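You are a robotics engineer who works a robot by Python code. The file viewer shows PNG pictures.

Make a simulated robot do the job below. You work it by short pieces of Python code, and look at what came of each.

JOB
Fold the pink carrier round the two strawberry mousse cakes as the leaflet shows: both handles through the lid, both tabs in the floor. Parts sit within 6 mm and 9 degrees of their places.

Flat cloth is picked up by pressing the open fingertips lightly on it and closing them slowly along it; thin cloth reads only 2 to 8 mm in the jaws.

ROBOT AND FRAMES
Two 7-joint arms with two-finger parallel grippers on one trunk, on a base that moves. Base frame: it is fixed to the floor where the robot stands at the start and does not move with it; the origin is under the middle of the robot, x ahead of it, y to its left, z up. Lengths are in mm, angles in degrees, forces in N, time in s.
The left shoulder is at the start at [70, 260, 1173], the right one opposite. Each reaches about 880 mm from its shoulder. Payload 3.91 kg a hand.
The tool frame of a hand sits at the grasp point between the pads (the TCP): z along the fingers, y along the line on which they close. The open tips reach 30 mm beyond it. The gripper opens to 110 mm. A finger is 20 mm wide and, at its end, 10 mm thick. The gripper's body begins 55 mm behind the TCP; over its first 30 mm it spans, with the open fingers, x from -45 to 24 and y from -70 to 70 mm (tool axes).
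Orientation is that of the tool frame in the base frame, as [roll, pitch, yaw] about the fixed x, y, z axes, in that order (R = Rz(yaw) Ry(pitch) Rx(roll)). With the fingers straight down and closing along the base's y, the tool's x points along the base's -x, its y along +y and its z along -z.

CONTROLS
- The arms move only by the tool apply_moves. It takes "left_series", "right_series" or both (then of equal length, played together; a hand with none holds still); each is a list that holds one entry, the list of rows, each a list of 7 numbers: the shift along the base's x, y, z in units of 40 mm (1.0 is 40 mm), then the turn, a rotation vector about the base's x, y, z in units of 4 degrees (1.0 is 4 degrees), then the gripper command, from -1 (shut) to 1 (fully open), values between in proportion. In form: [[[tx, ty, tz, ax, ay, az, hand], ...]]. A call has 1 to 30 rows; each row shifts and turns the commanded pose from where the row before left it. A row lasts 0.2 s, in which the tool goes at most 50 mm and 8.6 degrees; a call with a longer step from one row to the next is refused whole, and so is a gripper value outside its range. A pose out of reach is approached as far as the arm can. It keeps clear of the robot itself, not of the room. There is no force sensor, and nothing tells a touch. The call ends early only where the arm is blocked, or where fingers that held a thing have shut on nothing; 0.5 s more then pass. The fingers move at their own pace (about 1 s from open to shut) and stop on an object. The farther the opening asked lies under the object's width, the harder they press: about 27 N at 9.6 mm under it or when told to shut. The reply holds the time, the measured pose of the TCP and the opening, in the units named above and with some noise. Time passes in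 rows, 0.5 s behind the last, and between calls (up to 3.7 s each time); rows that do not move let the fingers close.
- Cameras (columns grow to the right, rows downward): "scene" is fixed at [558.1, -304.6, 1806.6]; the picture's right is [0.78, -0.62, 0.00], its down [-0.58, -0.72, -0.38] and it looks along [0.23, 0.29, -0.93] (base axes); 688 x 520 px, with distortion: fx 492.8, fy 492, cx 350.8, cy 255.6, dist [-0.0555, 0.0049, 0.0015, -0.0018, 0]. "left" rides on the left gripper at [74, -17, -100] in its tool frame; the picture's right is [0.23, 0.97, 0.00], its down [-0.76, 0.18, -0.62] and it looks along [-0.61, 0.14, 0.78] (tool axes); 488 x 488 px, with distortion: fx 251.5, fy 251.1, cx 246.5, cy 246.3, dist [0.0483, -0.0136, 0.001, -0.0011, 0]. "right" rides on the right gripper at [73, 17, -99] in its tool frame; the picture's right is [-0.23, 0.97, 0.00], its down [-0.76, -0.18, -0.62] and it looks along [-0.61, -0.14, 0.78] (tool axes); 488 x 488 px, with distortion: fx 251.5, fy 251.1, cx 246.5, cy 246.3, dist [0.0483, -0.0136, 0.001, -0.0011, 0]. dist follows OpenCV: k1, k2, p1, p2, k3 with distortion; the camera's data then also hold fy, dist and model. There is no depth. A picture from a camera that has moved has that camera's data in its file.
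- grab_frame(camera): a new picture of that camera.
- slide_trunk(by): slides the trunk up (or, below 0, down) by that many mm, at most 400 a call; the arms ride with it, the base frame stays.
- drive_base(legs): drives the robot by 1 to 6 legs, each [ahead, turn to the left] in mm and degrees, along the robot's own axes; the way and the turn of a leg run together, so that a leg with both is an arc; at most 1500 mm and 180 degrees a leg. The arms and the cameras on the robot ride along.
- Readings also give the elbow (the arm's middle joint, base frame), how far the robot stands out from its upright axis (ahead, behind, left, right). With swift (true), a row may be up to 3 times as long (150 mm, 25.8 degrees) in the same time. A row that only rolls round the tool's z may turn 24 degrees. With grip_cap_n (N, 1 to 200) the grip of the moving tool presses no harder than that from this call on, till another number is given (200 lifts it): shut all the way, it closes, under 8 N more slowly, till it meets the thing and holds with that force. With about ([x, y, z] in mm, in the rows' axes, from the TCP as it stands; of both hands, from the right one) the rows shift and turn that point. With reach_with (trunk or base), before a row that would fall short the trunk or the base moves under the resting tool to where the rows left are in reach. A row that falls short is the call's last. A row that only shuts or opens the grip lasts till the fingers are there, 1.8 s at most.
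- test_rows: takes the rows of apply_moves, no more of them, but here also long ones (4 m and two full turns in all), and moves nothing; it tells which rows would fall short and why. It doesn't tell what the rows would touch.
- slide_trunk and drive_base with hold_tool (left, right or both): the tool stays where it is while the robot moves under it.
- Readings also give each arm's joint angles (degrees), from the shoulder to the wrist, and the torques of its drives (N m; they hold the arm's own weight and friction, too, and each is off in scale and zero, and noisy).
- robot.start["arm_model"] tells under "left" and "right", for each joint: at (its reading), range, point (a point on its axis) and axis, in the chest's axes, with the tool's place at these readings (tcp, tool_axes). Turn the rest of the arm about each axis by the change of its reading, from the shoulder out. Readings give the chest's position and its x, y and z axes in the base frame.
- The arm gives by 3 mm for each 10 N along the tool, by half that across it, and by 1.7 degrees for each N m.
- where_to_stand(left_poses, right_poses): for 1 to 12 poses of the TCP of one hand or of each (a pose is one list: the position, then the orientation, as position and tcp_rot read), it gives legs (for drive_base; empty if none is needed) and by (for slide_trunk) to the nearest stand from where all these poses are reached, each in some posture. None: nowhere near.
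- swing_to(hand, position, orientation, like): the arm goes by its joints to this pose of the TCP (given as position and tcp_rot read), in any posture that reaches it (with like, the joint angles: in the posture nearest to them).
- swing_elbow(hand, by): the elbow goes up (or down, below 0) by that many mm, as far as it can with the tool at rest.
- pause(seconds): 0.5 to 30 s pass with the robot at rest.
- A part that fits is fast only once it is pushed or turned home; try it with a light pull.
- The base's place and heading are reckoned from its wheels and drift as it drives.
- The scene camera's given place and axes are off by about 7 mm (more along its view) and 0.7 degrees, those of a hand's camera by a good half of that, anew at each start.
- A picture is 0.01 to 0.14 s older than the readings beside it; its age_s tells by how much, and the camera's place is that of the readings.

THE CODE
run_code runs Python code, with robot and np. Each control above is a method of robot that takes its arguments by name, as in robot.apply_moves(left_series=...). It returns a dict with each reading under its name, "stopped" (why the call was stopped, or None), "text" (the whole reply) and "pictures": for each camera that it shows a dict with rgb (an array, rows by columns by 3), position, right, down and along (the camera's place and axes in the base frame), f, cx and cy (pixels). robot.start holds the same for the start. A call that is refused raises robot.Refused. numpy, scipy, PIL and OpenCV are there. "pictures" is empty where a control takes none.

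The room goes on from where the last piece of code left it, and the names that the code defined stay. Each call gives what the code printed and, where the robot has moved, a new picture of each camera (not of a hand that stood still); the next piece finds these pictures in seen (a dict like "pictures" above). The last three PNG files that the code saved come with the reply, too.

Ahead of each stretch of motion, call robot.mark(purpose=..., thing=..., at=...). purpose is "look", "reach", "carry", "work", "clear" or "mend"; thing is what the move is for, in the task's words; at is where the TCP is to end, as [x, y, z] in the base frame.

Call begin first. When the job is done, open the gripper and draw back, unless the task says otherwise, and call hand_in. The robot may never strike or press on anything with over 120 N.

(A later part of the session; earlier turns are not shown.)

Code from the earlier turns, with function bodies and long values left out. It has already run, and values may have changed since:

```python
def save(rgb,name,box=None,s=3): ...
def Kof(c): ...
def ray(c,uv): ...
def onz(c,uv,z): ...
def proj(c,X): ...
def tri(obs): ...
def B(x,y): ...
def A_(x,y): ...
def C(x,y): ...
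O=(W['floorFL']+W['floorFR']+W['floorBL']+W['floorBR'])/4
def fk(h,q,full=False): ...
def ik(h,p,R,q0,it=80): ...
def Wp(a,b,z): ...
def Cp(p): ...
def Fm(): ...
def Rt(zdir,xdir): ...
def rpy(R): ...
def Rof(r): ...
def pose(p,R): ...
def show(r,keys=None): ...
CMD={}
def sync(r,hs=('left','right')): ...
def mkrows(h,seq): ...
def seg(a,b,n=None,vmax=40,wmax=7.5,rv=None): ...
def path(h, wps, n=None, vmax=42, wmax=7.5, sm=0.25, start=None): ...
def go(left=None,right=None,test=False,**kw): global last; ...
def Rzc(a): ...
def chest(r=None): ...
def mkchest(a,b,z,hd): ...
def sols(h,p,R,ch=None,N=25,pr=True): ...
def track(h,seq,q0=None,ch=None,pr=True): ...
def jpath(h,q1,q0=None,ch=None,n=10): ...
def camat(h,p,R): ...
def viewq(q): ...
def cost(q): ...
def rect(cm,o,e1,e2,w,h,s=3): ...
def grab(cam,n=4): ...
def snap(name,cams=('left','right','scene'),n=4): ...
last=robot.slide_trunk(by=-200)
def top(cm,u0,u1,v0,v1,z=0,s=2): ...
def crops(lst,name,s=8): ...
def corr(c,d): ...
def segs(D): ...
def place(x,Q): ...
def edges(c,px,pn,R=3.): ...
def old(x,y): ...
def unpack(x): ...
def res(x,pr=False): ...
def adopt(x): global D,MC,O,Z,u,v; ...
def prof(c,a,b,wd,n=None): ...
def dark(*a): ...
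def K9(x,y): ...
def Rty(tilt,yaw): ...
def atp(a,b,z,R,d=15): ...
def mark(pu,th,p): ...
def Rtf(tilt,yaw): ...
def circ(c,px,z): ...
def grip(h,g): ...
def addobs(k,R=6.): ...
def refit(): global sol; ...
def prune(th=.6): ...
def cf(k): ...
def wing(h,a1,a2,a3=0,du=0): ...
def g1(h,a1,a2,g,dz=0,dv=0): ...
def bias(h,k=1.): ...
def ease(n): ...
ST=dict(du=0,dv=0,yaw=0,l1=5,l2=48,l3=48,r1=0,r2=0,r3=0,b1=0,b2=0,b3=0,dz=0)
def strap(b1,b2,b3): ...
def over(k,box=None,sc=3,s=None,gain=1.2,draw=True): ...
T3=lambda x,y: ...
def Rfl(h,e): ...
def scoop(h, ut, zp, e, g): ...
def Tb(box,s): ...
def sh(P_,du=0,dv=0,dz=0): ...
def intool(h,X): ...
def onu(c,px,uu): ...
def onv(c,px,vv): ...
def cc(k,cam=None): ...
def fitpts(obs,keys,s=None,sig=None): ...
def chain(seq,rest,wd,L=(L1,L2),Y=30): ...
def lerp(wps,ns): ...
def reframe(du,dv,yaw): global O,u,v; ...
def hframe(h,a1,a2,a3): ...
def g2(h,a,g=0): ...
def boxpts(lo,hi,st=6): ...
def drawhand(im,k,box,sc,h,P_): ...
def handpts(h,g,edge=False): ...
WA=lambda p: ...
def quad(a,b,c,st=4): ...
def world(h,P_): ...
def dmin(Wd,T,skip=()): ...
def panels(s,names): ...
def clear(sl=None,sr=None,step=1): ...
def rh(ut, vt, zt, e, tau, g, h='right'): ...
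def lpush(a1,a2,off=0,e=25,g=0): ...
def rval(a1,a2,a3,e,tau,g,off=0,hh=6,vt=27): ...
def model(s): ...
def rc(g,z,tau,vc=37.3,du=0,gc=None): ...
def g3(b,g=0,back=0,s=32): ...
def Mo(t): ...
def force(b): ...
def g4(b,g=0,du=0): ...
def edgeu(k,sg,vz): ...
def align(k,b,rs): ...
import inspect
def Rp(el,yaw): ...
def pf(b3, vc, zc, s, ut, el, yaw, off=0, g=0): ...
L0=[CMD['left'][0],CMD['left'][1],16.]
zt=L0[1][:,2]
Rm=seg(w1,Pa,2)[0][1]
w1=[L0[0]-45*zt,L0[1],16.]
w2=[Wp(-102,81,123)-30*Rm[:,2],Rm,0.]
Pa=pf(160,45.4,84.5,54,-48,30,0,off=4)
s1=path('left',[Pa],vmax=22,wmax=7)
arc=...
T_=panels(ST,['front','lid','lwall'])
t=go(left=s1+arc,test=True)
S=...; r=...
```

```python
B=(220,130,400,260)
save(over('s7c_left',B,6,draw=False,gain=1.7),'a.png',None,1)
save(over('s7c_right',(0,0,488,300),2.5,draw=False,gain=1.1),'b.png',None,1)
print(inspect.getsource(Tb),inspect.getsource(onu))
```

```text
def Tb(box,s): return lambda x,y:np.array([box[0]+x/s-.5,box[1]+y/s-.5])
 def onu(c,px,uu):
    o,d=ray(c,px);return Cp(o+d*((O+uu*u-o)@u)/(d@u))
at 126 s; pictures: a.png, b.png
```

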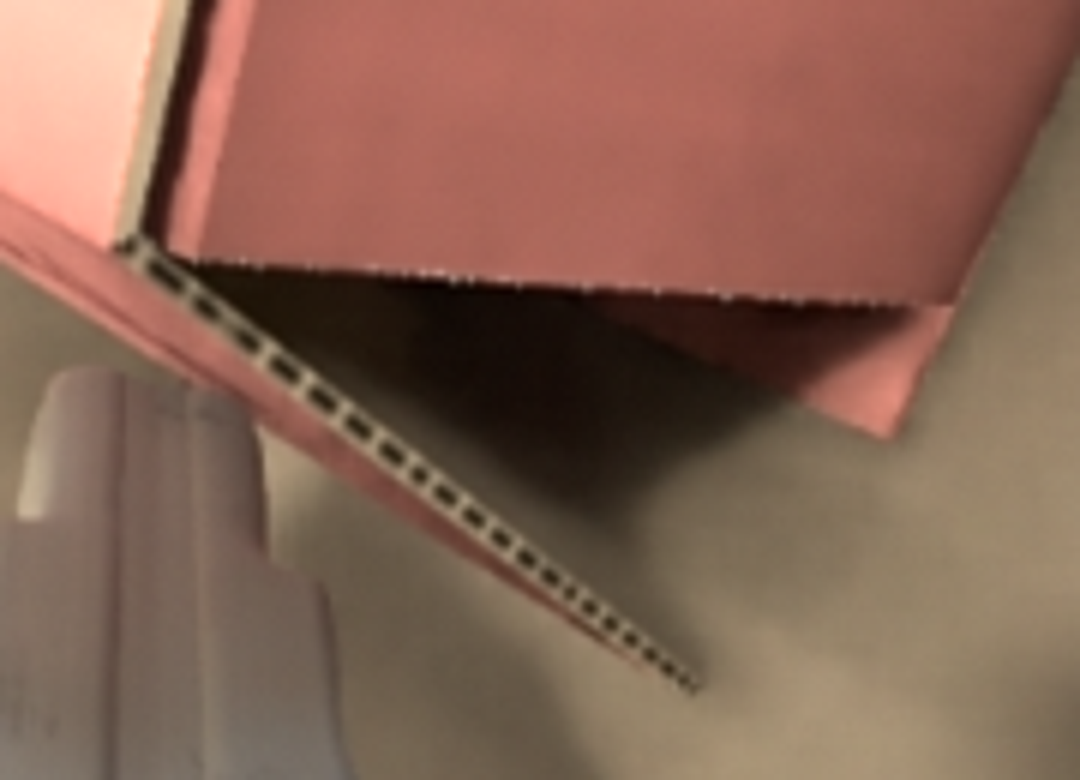

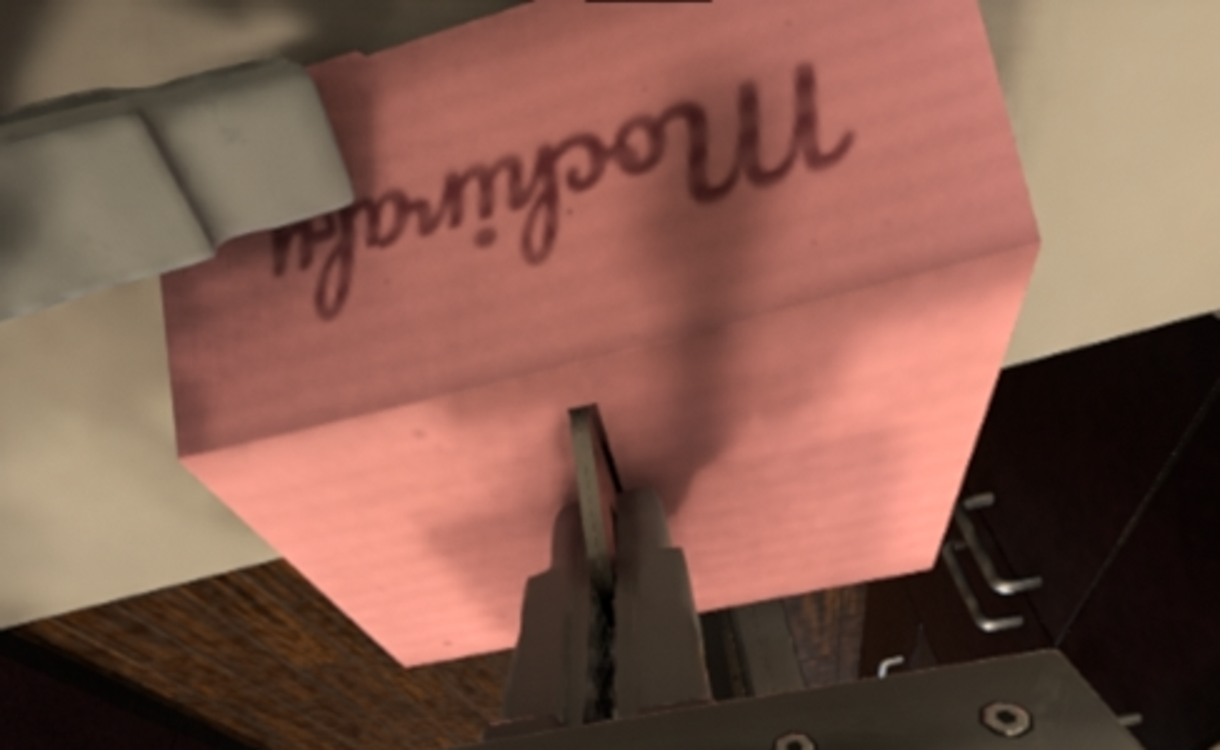

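```python
t=Tb(B,6);c=cc('s7c_left')
for n,px in dict(crease=(128,245),wallend=(700,688),lip=(890,438),sw_bot=(957,303),sw_top=(200,260),lid_back=(177,0),swtop_back=(258,0)).items():
    print(n,onu(c,t(*px),-85.9))
print('cam',Cp(c['position']))
c=cc('s7c_right');t=Tb((0,0,488,300),2.5)
print(onu(c,t(180,460),-85.9),onu(c,t(1039,240),85.9))
for z in (81,82,83,84,85):
    print(z,onz(c,t(180,460),O[2]+z) if False else '',end='')
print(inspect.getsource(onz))
```

```text
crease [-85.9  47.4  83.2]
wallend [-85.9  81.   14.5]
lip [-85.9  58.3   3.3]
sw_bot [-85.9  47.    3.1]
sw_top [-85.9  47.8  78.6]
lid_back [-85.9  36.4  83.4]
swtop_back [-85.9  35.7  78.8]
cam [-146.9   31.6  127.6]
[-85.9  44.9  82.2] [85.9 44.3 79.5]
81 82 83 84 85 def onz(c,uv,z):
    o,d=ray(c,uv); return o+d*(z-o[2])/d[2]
at 126 s; pictures: none, as the robot has not moved
```

```python
arc=[pf(*x) for x in lerp([(244,46,83,54,-38,32,11,0),(261,46.7,83.5,54,-38,32,12,0),(264,46.9,83.6,54,-38,32,12,0)],[3,1])]
clear(arc)
mark('work','fold the front wall down, tabs over the floor slots',pf(269,47.4,83.6,54,-38,32,12)[0])
r=go(left=arc);show(r)
snap('s7d',('left','right'))
B=(220,110,400,240)
save(over('s7d_left',B,6,draw=False,gain=1.7),'a.png',None,1)
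S={**ST,'b3':264,'b2':178.3,'b1':88}
save(over('s7d_right',(0,0,488,300),2.5,s=S,gain=1.1),'b.png',None,1)
```

```text
L-stand (36, 'side', 0) R-stand (70, 'cam', 0) L-R (41, 'house', 0)
left err [-0.9  0.5  1. ] [ 0.1  0.1 -0.1]
stopped None; time_s 127.5; robot x, y, heading [422.5, -334.1, 54.9]; chest position [420.9, -331.1, 1173.4]; trunk travel left (down, up) [-682.0, 258.0]; 
left C [-63.8  69.9  48. ] z [0.828, -0.177, -0.532] x [-0.15, -0.984, 0.094] gap 0.0 
   q [75.8, 36.6, -100.1, 104.1, -28.2, 20.3, 151.7] tq [19.08, 0.79, 7.88, 2.54, 1.32, 0.56, -0.13] elb [-473.7  -14.3  270.1]
right C [ -1.1  12.1 116.9] z [0.005, -0.312, -0.95] x [-0.004, 0.95, -0.312] gap 3.5 
   q [110.4, 0.6, -115.0, 104.7, -56.4, 31.3, 15.8] tq [19.06, 2.25, 6.33, -2.73, 0.2, 0.02, 0.13] elb [219.5  51.1 475.4]
at 127 s; pictures: scene, left, a.png, b.png
```

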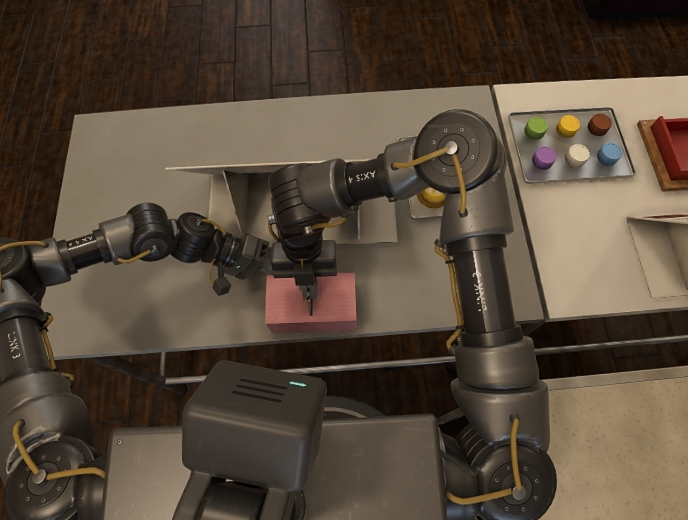

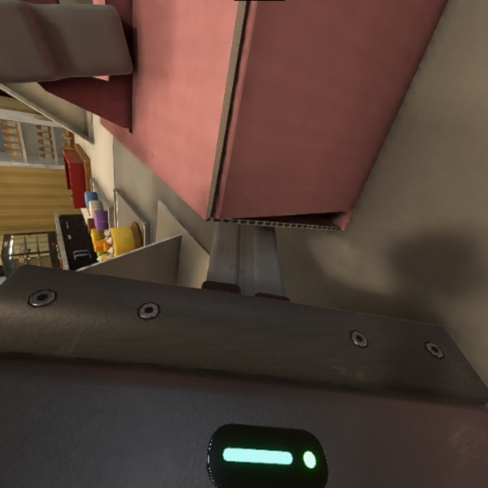

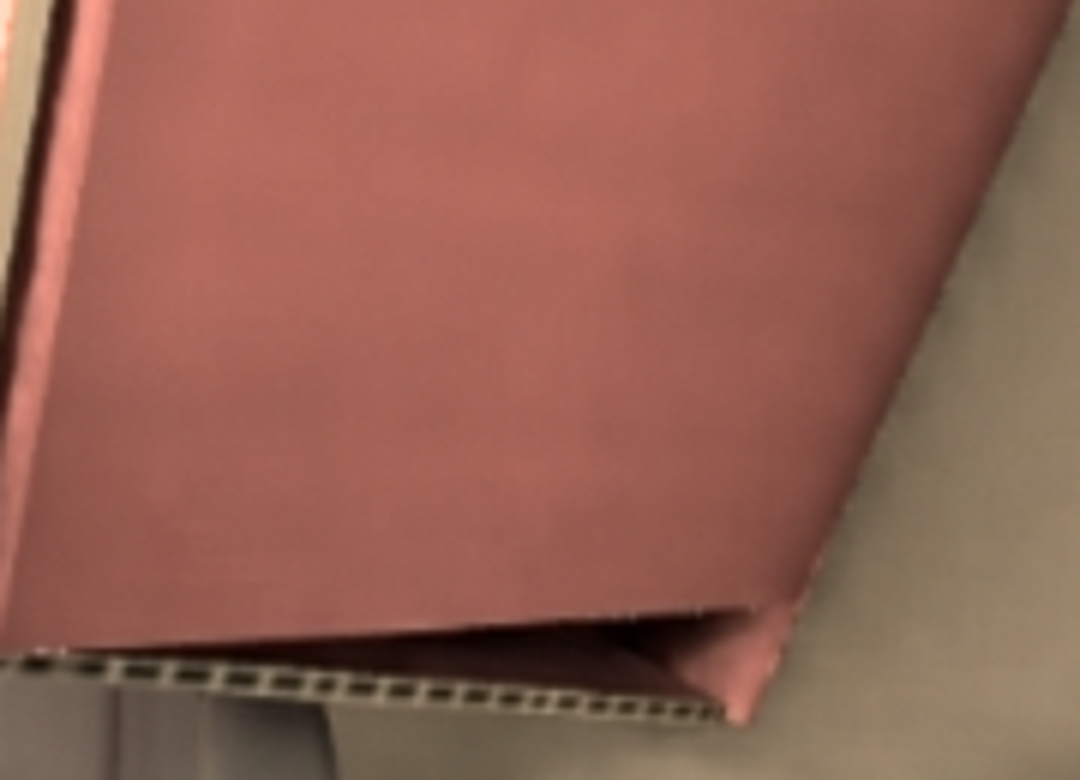

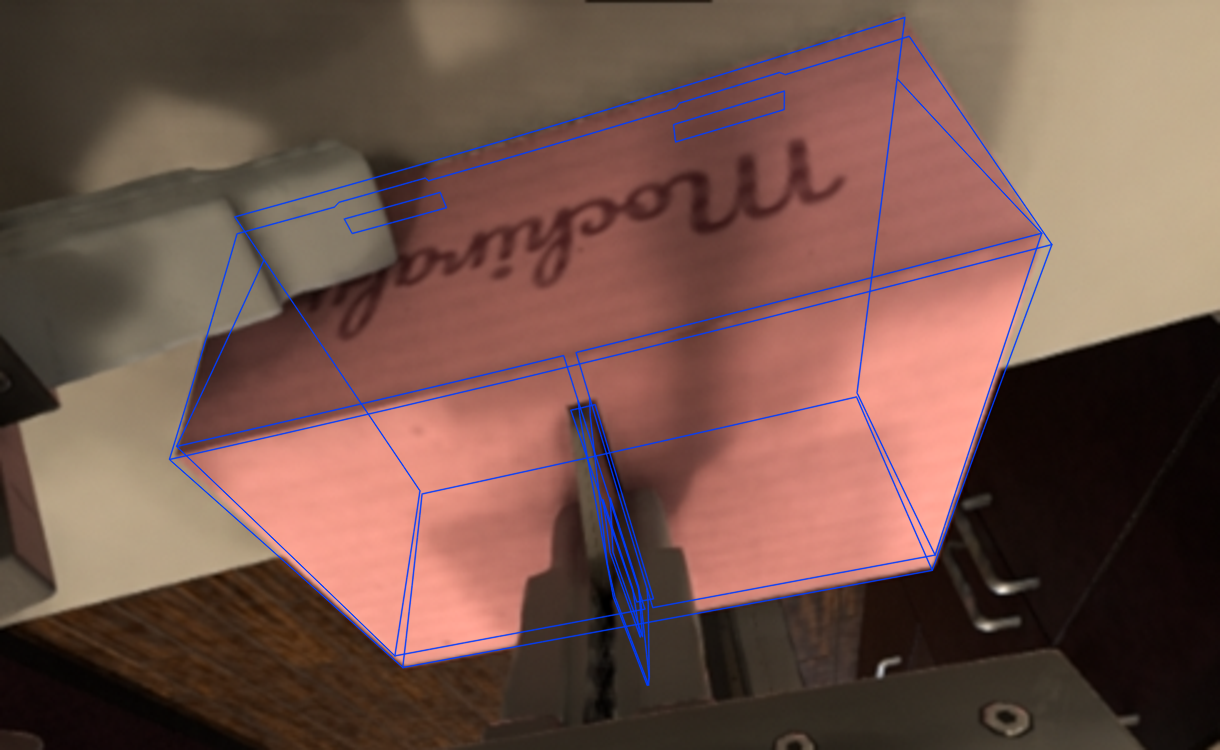

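```python
B=(190,180,370,250)
save(over('s7d_left',B,7,draw=False,gain=1.9),'a.png',None,1)
B2_=(160,0,400,100)
save(over('s7d_right',B2_,5.5,draw=False,gain=1.6),'b.png',None,1)
B3_=(110,0,290,150)
save(over('s7d_left',B3_,5,draw=False,gain=1.6),'c.png',None,1)
```

```text
at 127 s; pictures: a.png, b.png, c.png
```

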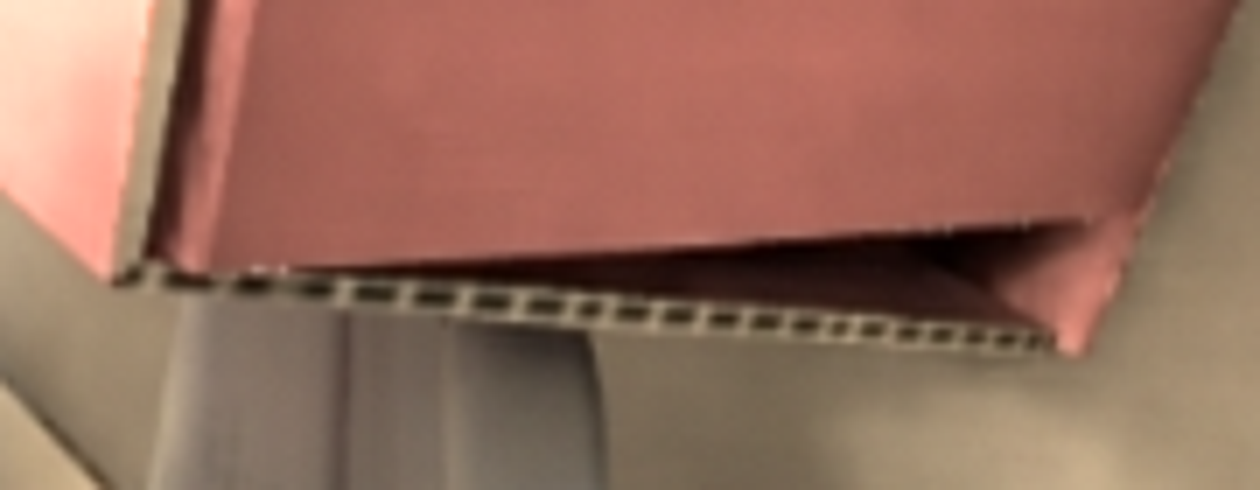

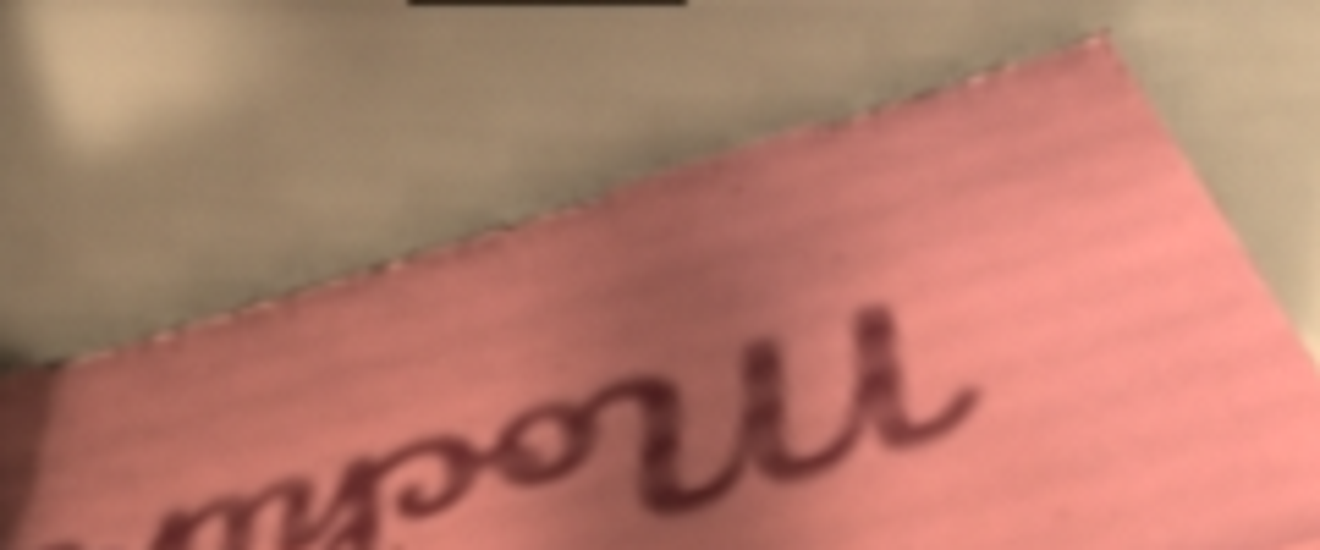

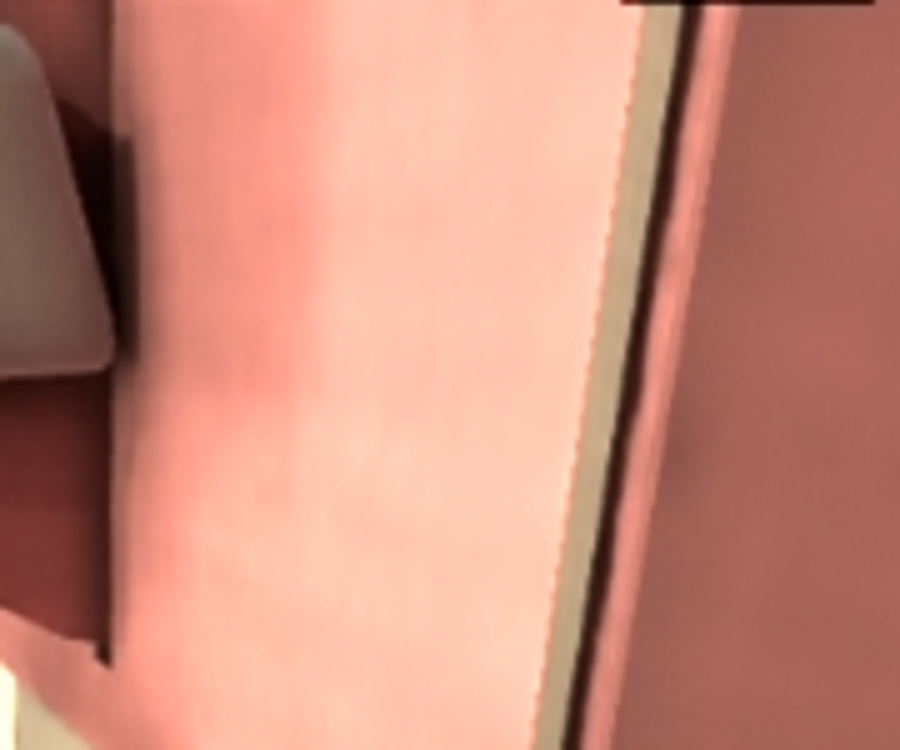

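```python
t=Tb(B,7);c=cc('s7d_left')
for n,px in dict(crease=(132,270),wallend=(1056,341),lip=(1085,356),sw_bot=(1145,215),sw_top=(210,270)).items():
    print(n,onu(c,t(*px),-85.9))
e=sh(CMD['left'],0,-5.8,-.2)
r=go(left=seg(CMD['left'],e,3));show(r)
snap('s7e',('left','right'))
B=(180,190,360,260)
save(over('s7e_left',B,7,draw=False,gain=1.9),'a.png',None,1)
save(over('s7e_right',(0,0,488,300),2.5,draw=False,gain=1.3),'b.png',None,1)
save(over('s7e_right',B2_,5.5,draw=False,gain=1.6),'c.png',None,1)
```

```text
crease [-85.9  46.2  79.9]
wallend [-85.9  55.7   2.4]
lip [-85.9  57.3  -2.4]
sw_bot [-85.9  45.9  -1.9]
sw_top [-85.9  46.4  75.8]
left err [0.3 1.3 1.4] [0.4 0.1 0.2]
stopped None; time_s 128.3; robot x, y, heading [422.5, -334.1, 54.9]; chest position [421.0, -331.1, 1173.4]; trunk travel left (down, up) [-682.0, 258.0]; 
left C [-62.6  64.8  48.2] z [0.829, -0.17, -0.532] x [-0.145, -0.985, 0.089] gap 0.0 
   q [75.4, 37.0, -100.0, 105.3, -28.0, 18.9, 151.9] tq [16.07, 0.58, 6.31, 5.12, 0.75, 1.71, -0.1] elb [-476.2  -14.9  268. ]
right C [ -1.5  11.1 115.5] z [0.007, -0.317, -0.948] x [-0.01, 0.948, -0.317] gap 3.5 
   q [110.4, 0.5, -115.0, 104.7, -56.4, 31.7, 15.5] tq [19.82, 3.05, 5.75, -4.23, -0.1, -0.94, 0.24] elb [217.9  51.3 473.6]
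at 128 s; pictures: scene, left, a.png, b.png, c.png
```

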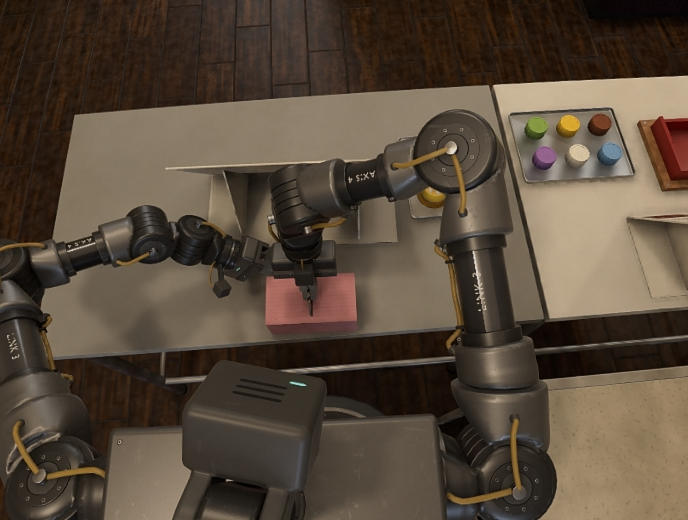

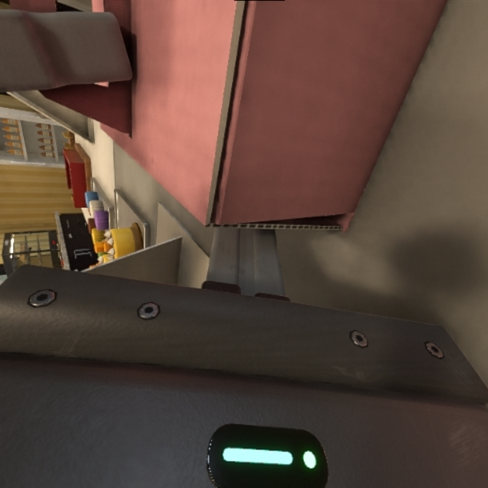

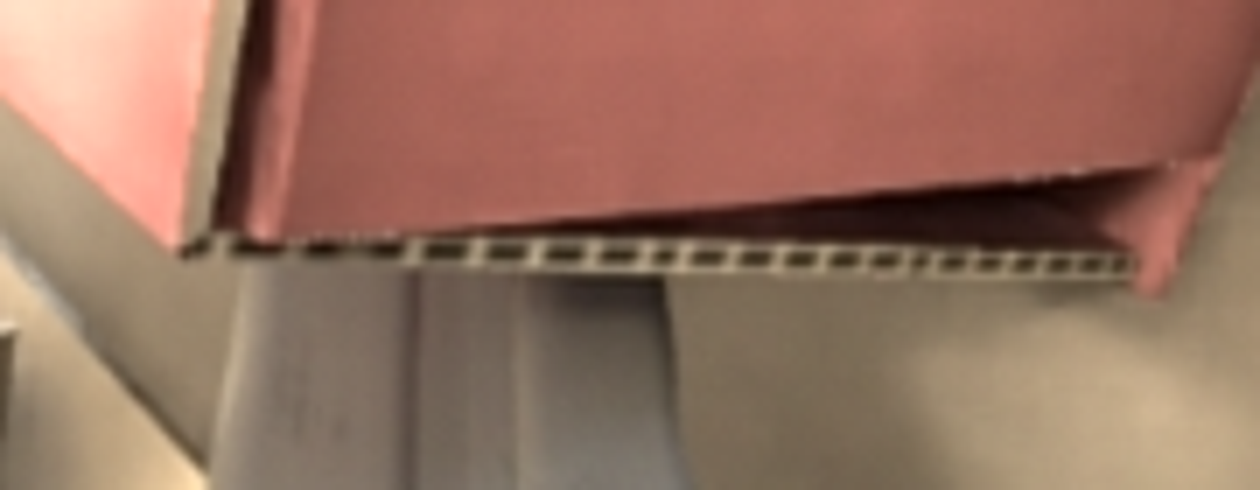

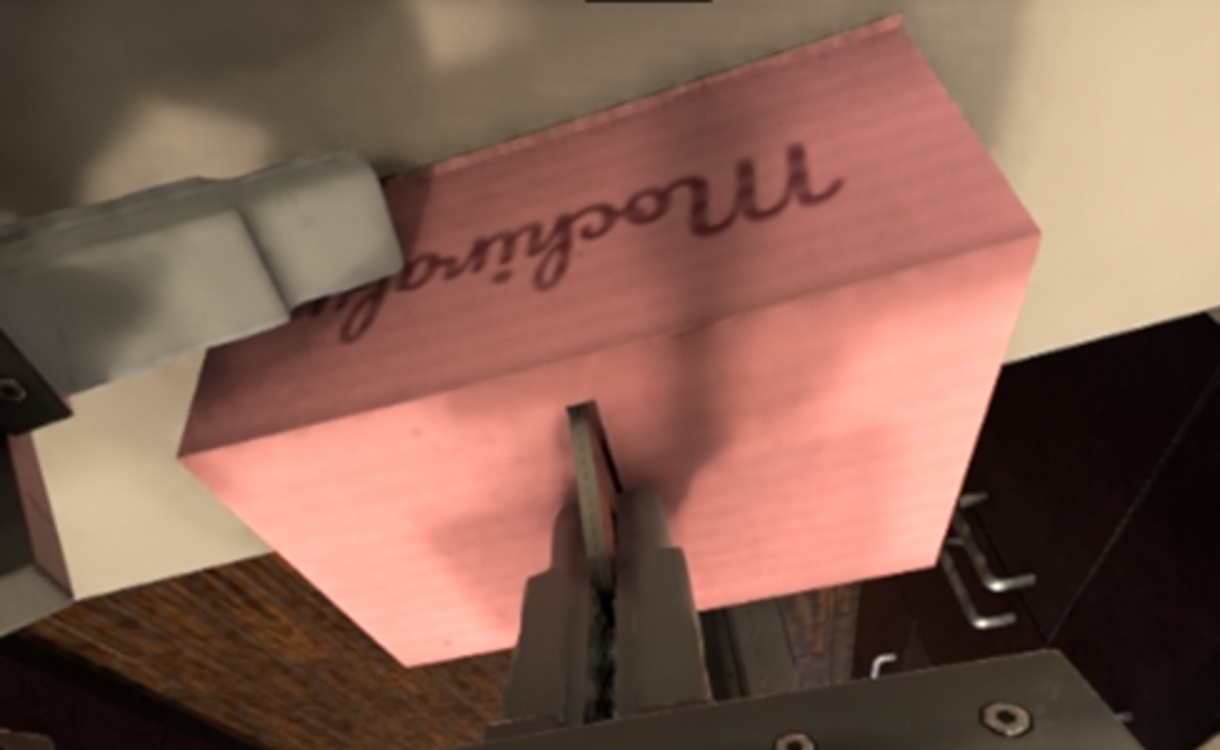

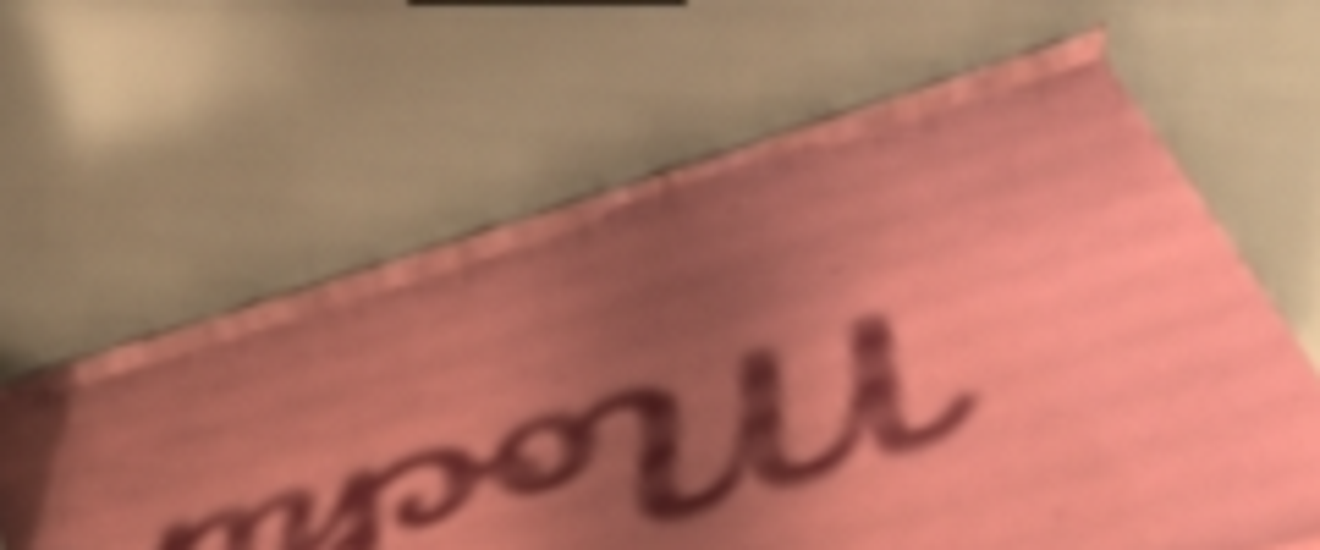

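```python
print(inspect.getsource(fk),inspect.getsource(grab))
rs=[robot.grab_frame(camera='right') for i in range(8)]
print(rs[0].keys())
```

```text
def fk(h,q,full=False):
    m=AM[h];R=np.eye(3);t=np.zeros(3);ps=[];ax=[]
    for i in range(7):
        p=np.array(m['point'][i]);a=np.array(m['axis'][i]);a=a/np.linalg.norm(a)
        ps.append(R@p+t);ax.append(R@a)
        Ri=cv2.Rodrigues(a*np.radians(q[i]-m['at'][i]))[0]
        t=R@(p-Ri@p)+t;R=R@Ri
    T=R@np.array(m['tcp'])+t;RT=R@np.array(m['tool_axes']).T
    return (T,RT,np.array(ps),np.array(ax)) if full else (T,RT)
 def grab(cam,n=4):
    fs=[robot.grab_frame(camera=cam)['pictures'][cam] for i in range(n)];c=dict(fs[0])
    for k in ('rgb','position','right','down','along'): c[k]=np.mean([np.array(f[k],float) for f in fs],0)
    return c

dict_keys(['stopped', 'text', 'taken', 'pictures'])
at 128 s; pictures: none, as the robot has not moved
```

```python
def force(h,dt,pt):
    c_,Rc=chest();T,RT,ps,ax=fk(h,np.array(last[h+'_joint angles']),True)
    ps=c_+ps@Rc.T;ax=ax@Rc.T;J=np.cross(ax,Wp(*pt)-ps)/1000@Fm()
    w=1/np.array([1,1,.6,.6,.2,.2,.15]);F=np.linalg.lstsq(J*w[:,None],np.array(dt)*w,rcond=None)[0]
    print(h,'force by hand',F,'res',J@F-dt);return F
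force('left',np.array([16.07,0.58,6.31,5.12,0.75,1.71,-0.1])-[19.6,1.32,7.74,2.11,1.42,0.23,-0.02],(-42,52,25))
force('right',np.array([19.82,3.05,5.75,-4.23,-0.1,-0.94,0.24])-[18.8,2.55,6.5,-2.25,.27,.35,0],(-42,52,25))
snap('s7e',('left','right'),n=16)
B=(180,190,370,250)
a=over('s7d_left',B,7,draw=False,gain=1.9);b=over('s7e_left',B,7,draw=False,gain=1.9)
save(np.vstack([a,b]),'a.png',None,1)
im=over('s7e_right',(240,0,380,60),9,draw=False,gain=1.0).astype(float)
save(np.clip((im-[90,50,45])*3.2,0,255),'b.png',None,1)
save(over('s7e_left',(290,195,365,245),14,draw=False,gain=3.2),'c.png',None,1)
```

```text
left force by hand [ 0.3 -7.   0.6] res [ 1.5 -0.9 -0.   0.2 -0.1 -0.1  0.1]
right force by hand [-0.5  4.8 -1.8] res [-0.1  0.5 -0.   0.1 -0.  -0.  -0.1]
at 128 s; pictures: a.png, b.png, c.png
```

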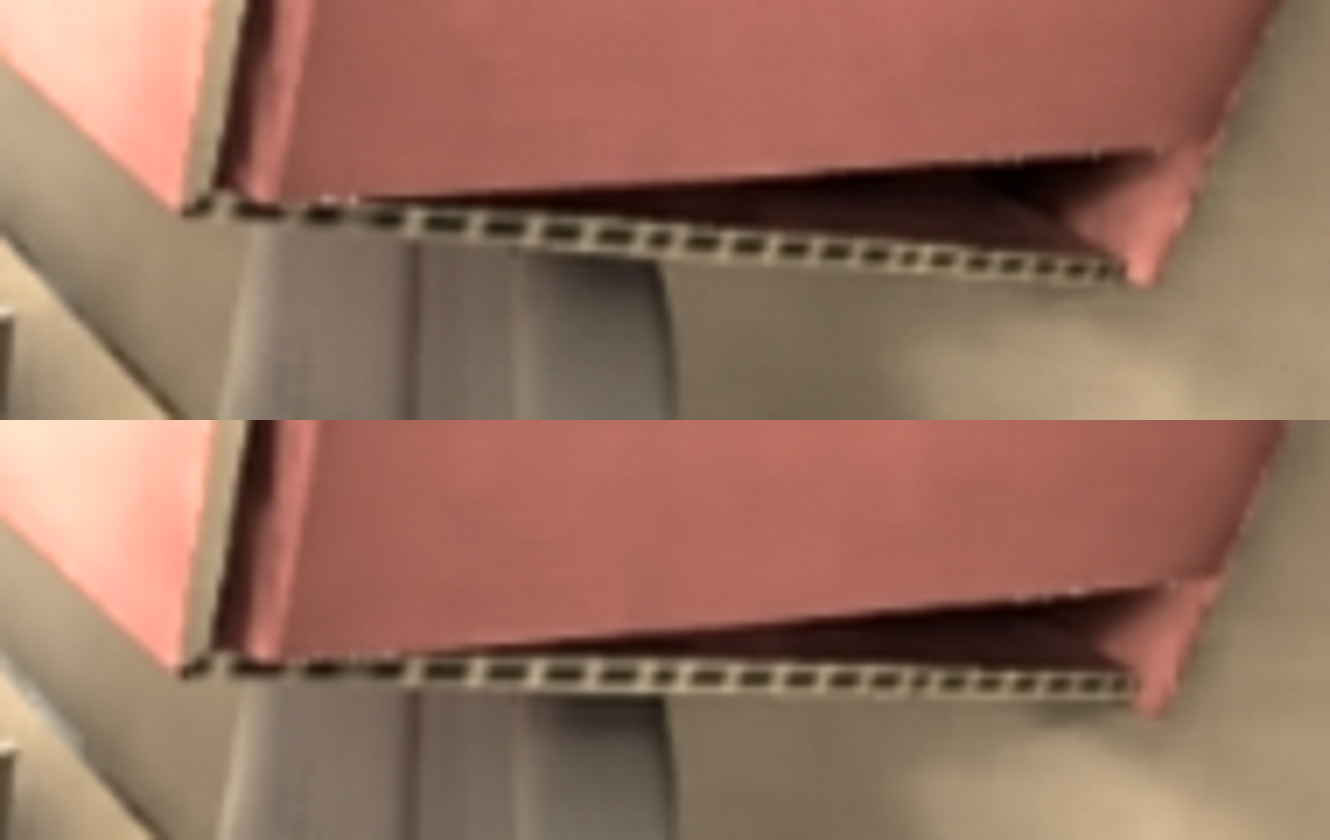

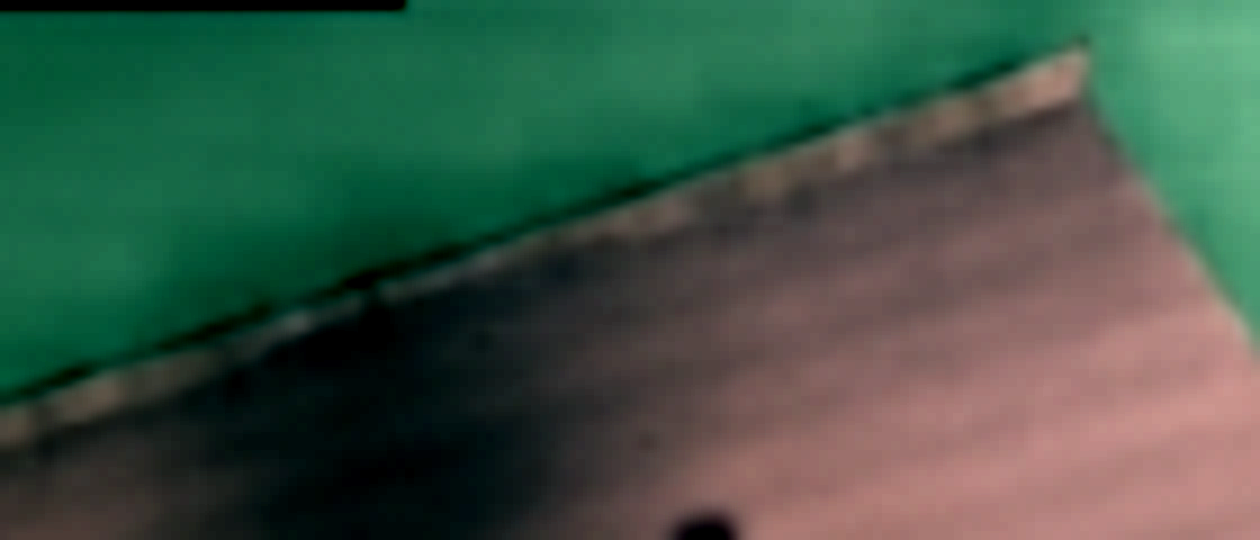

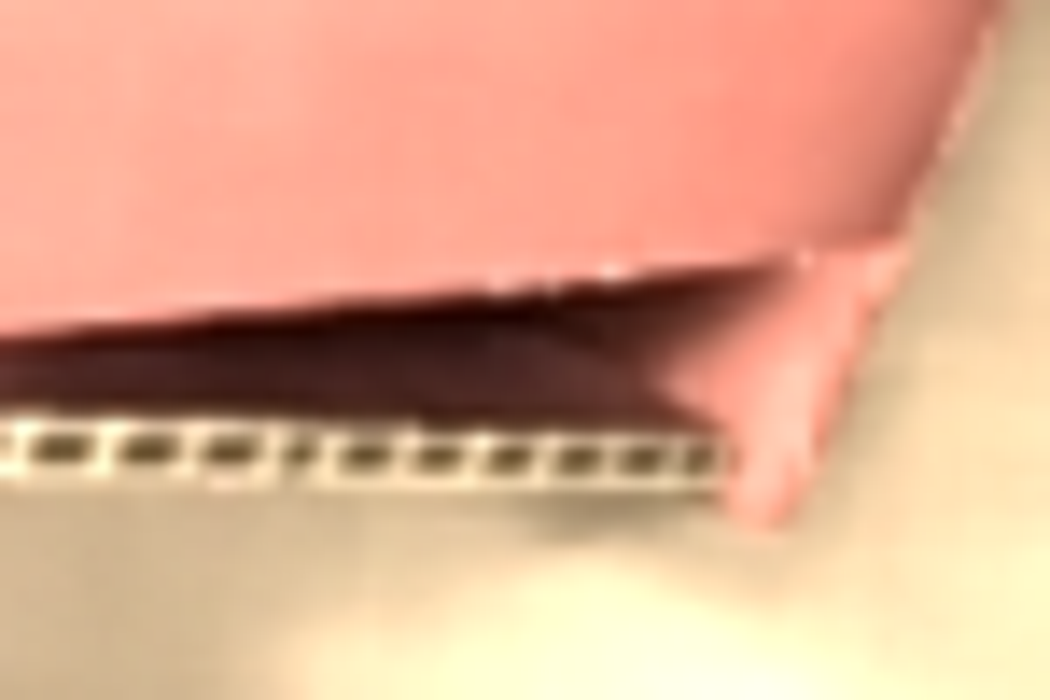

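```python
e=sh(CMD['left'],0,0,2.2)
mark('work','ease the tabs of the front wall over the floor lip',e[0])
r=go(left=seg(CMD['left'],e,2));show(r)
TL0=np.array([19.6,1.32,7.74,2.11,1.42,0.23,-0.02]);TR0=np.array([18.8,2.55,6.5,-2.25,.27,.35,0])
def look7(n):
    force('left',np.array(last['left_joint torques'])-TL0,(-42,52,25));force('right',np.array(last['right_joint torques'])-TR0,(-42,52,25))
    snap(n,('left','right'),n=10)
    save(over(n+'_left',(180,190,370,260),7,draw=False,gain=1.9),'a.png',None,1)
    save(over(n+'_right',(150,0,390,100),5.5,draw=False,gain=1.6),'b.png',None,1)
look7('s7f')
```

```text
left err [0.1 0.5 0.9] [0.3 0.1 0.3]
stopped None; time_s 129.1; robot x, y, heading [422.5, -334.1, 54.9]; chest position [421.0, -331.2, 1173.4]; trunk travel left (down, up) [-682.0, 258.0]; 
left C [-62.8  64.1  49.9] z [0.829, -0.17, -0.532] x [-0.144, -0.985, 0.091] gap 0.0 
   q [75.6, 37.0, -99.8, 105.6, -28.2, 19.0, 152.1] tq [18.3, 1.04, 7.79, 4.08, 0.83, 1.44, -0.07] elb [-473.4  -14.7  269.1]
right C [ -1.5  11.1 115.5] z [0.009, -0.317, -0.948] x [-0.01, 0.948, -0.317] gap 3.5 
   q [110.4, 0.5, -115.0, 104.7, -56.4, 31.7, 15.5] tq [19.84, 3.69, 5.79, -4.03, -0.01, -0.88, 0.24] elb [217.9  51.3 473.6]
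left force by hand [-2.5 -4.8  2.8] res [ 0.8  0.2 -0.6  0.2  0.1 -0.   0.1]
right force by hand [-0.5  4.5 -1.4] res [-0.1 -0.2  0.1 -0.  -0.  -0.  -0.1]
at 129 s; pictures: scene, a.png, b.png
```

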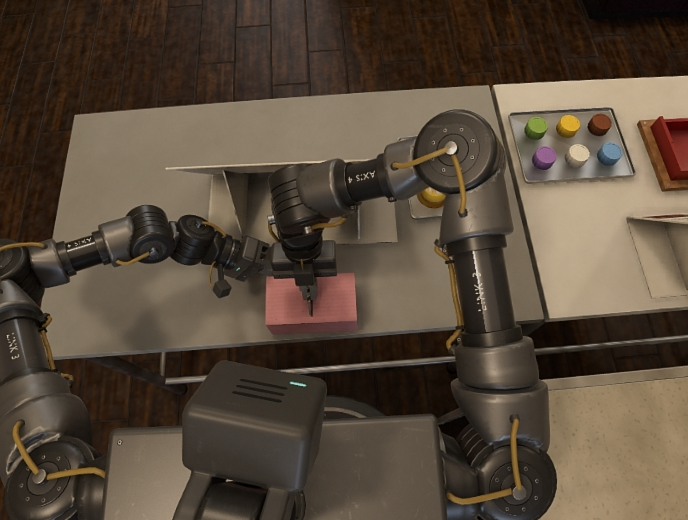

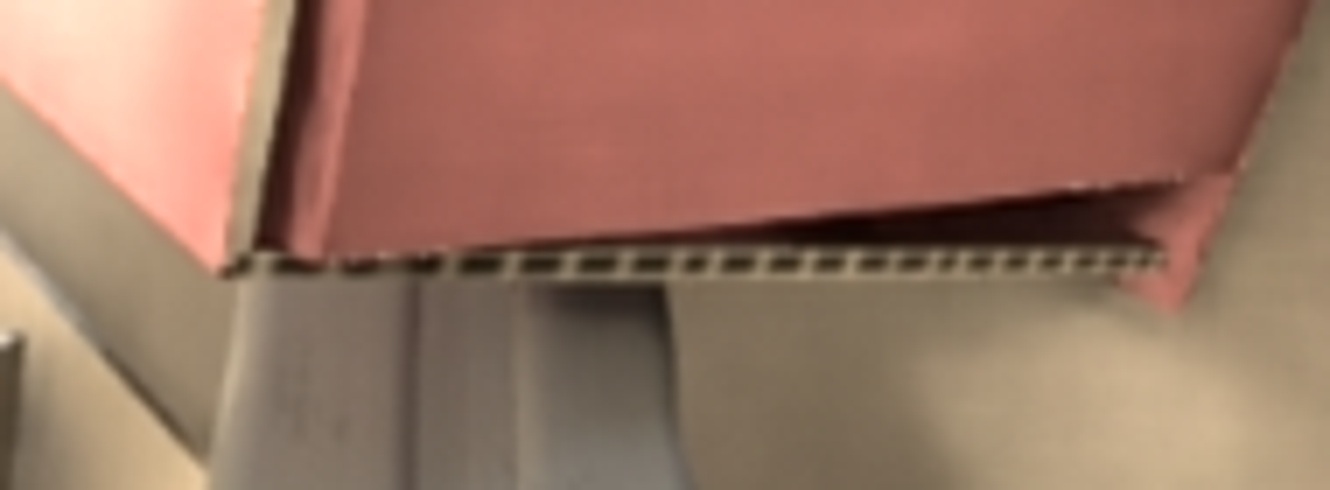

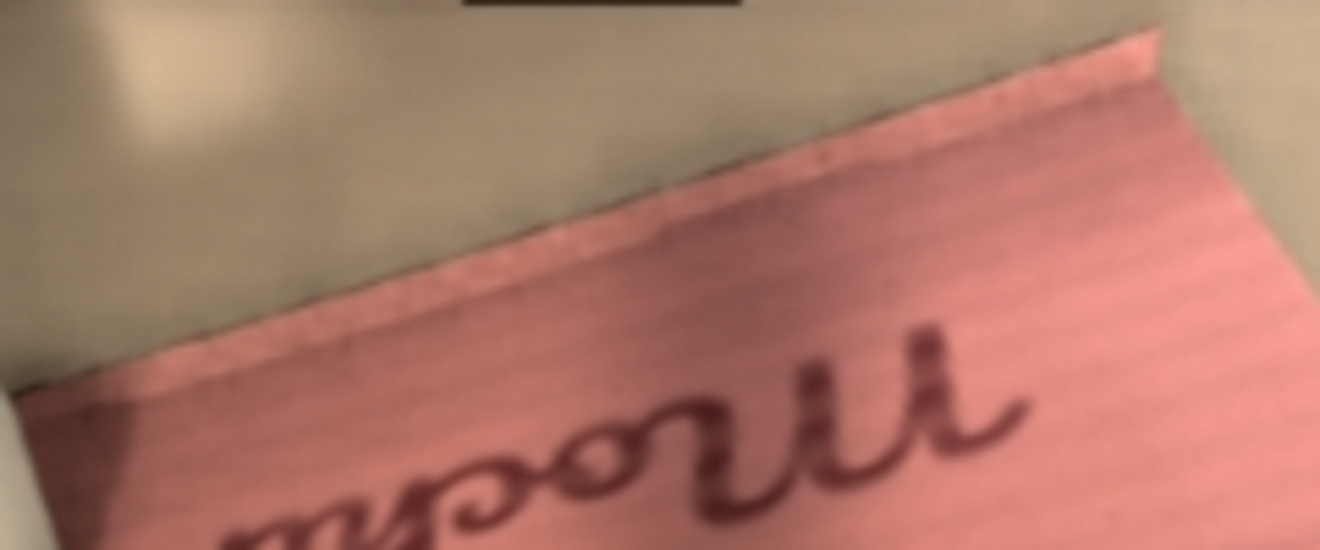

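```python
ims=[over(k+'_left',(90,10,170,150),5,draw=False,gain=2.0) for k in ('s7c','s7d','s7e','s7f')]
save(np.hstack(ims),'a.png',None,1)
ims=[over(k+'_left',(195,0,275,240),4,draw=False,gain=1.7) for k in ('s7d','s7e','s7f')]
save(np.hstack(ims),'b.png',None,1)
ims=[over(k+'_right',(210,150,290,230),5,draw=False,gain=1.5) for k in ('s7b','s7c','s7d','s7f')]
save(np.hstack(ims),'c.png',None,1)
```

```text
at 129 s; pictures: a.png, b.png, c.png
```

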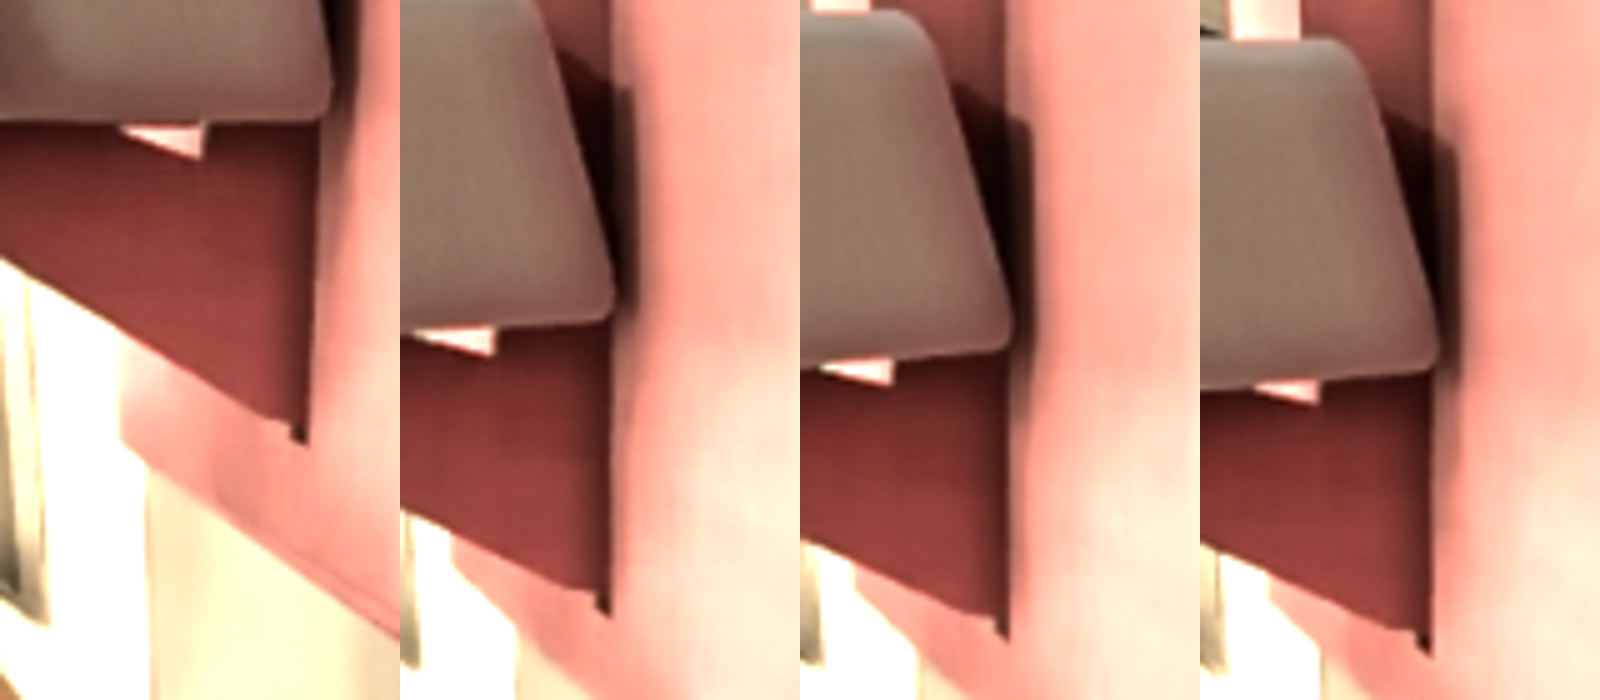

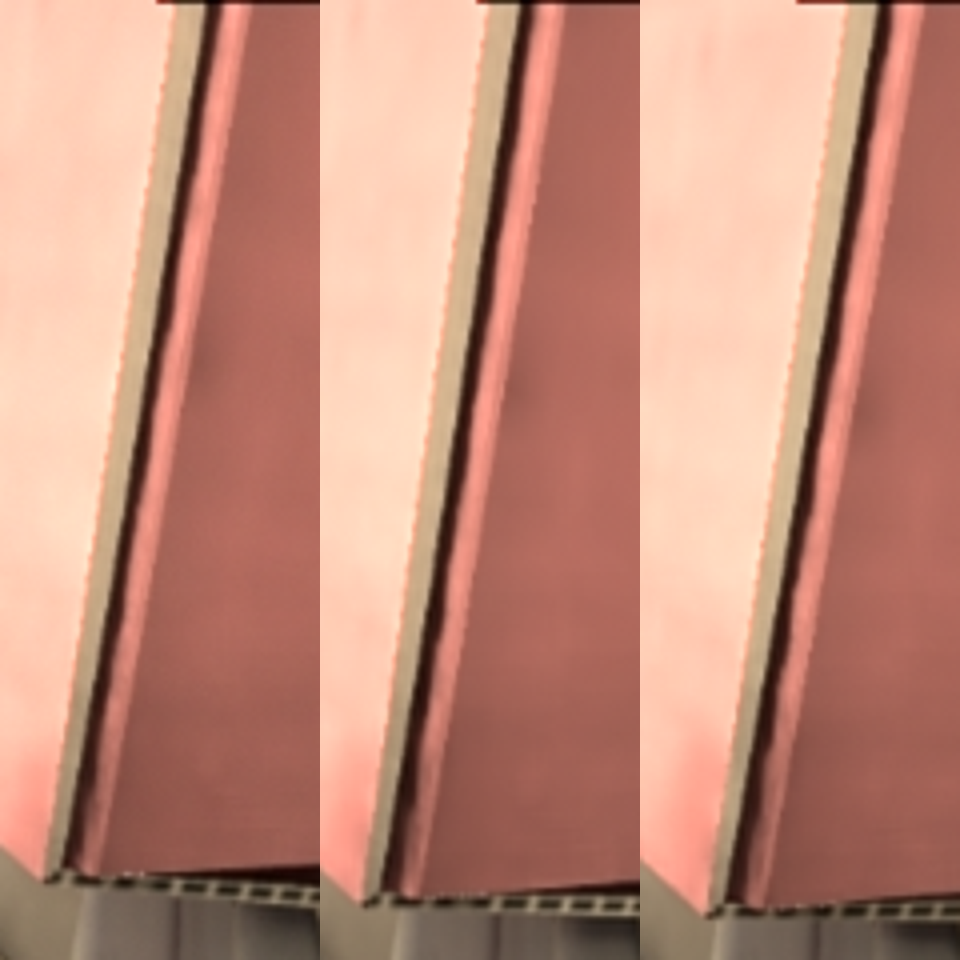

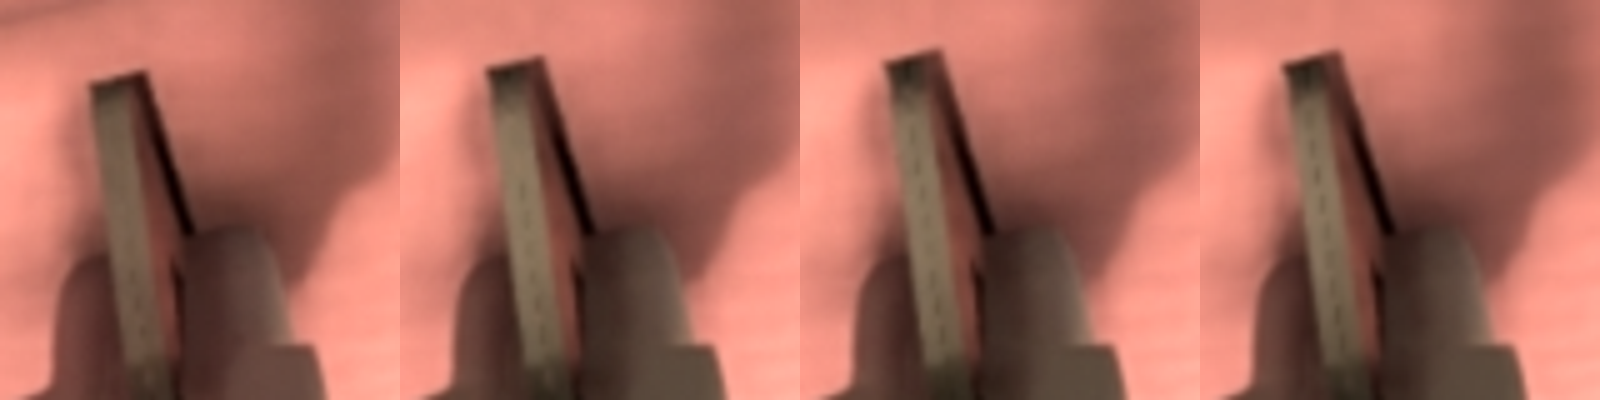

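```python
e=sh(CMD['left'],0,-2.5,1.5)
mark('work','push the tabs of the front wall to the floor slots',e[0])
r=go(left=seg(CMD['left'],e,3));show(r)
look7('s7g')
```

```text
left err [-0.2  2.8  3. ] [0.4 0.1 0.3]
stopped None; time_s 130.0; robot x, y, heading [422.5, -334.1, 54.9]; chest position [421.0, -331.1, 1173.4]; trunk travel left (down, up) [-682.0, 258.0]; 
left C [-63.1  63.8  53.5] z [0.83, -0.169, -0.532] x [-0.144, -0.986, 0.089] gap 0.0 
   q [75.7, 37.2, -99.7, 106.1, -28.2, 18.6, 152.3] tq [17.84, 1.3, 6.89, 4.74, 0.74, 1.7, -0.05] elb [-477.3  -15.7  266.7]
right C [ -1.5  11.1 115.5] z [0.009, -0.317, -0.948] x [-0.01, 0.948, -0.317] gap 3.5 
   q [110.4, 0.5, -114.9, 104.7, -56.4, 31.6, 15.5] tq [19.79, 3.32, 5.68, -4.17, -0.05, -0.98, 0.19] elb [217.9  51.3 473.6]
left force by hand [-2.5 -6.2  2.7] res [ 0.7 -0.4 -0.1  0.1 -0.  -0.   0.1]
right force by hand [-0.7  4.8 -2. ] res [-0.1  0.2  0.1  0.  -0.  -0.  -0. ]
at 130 s; pictures: scene, a.png, b.png
```

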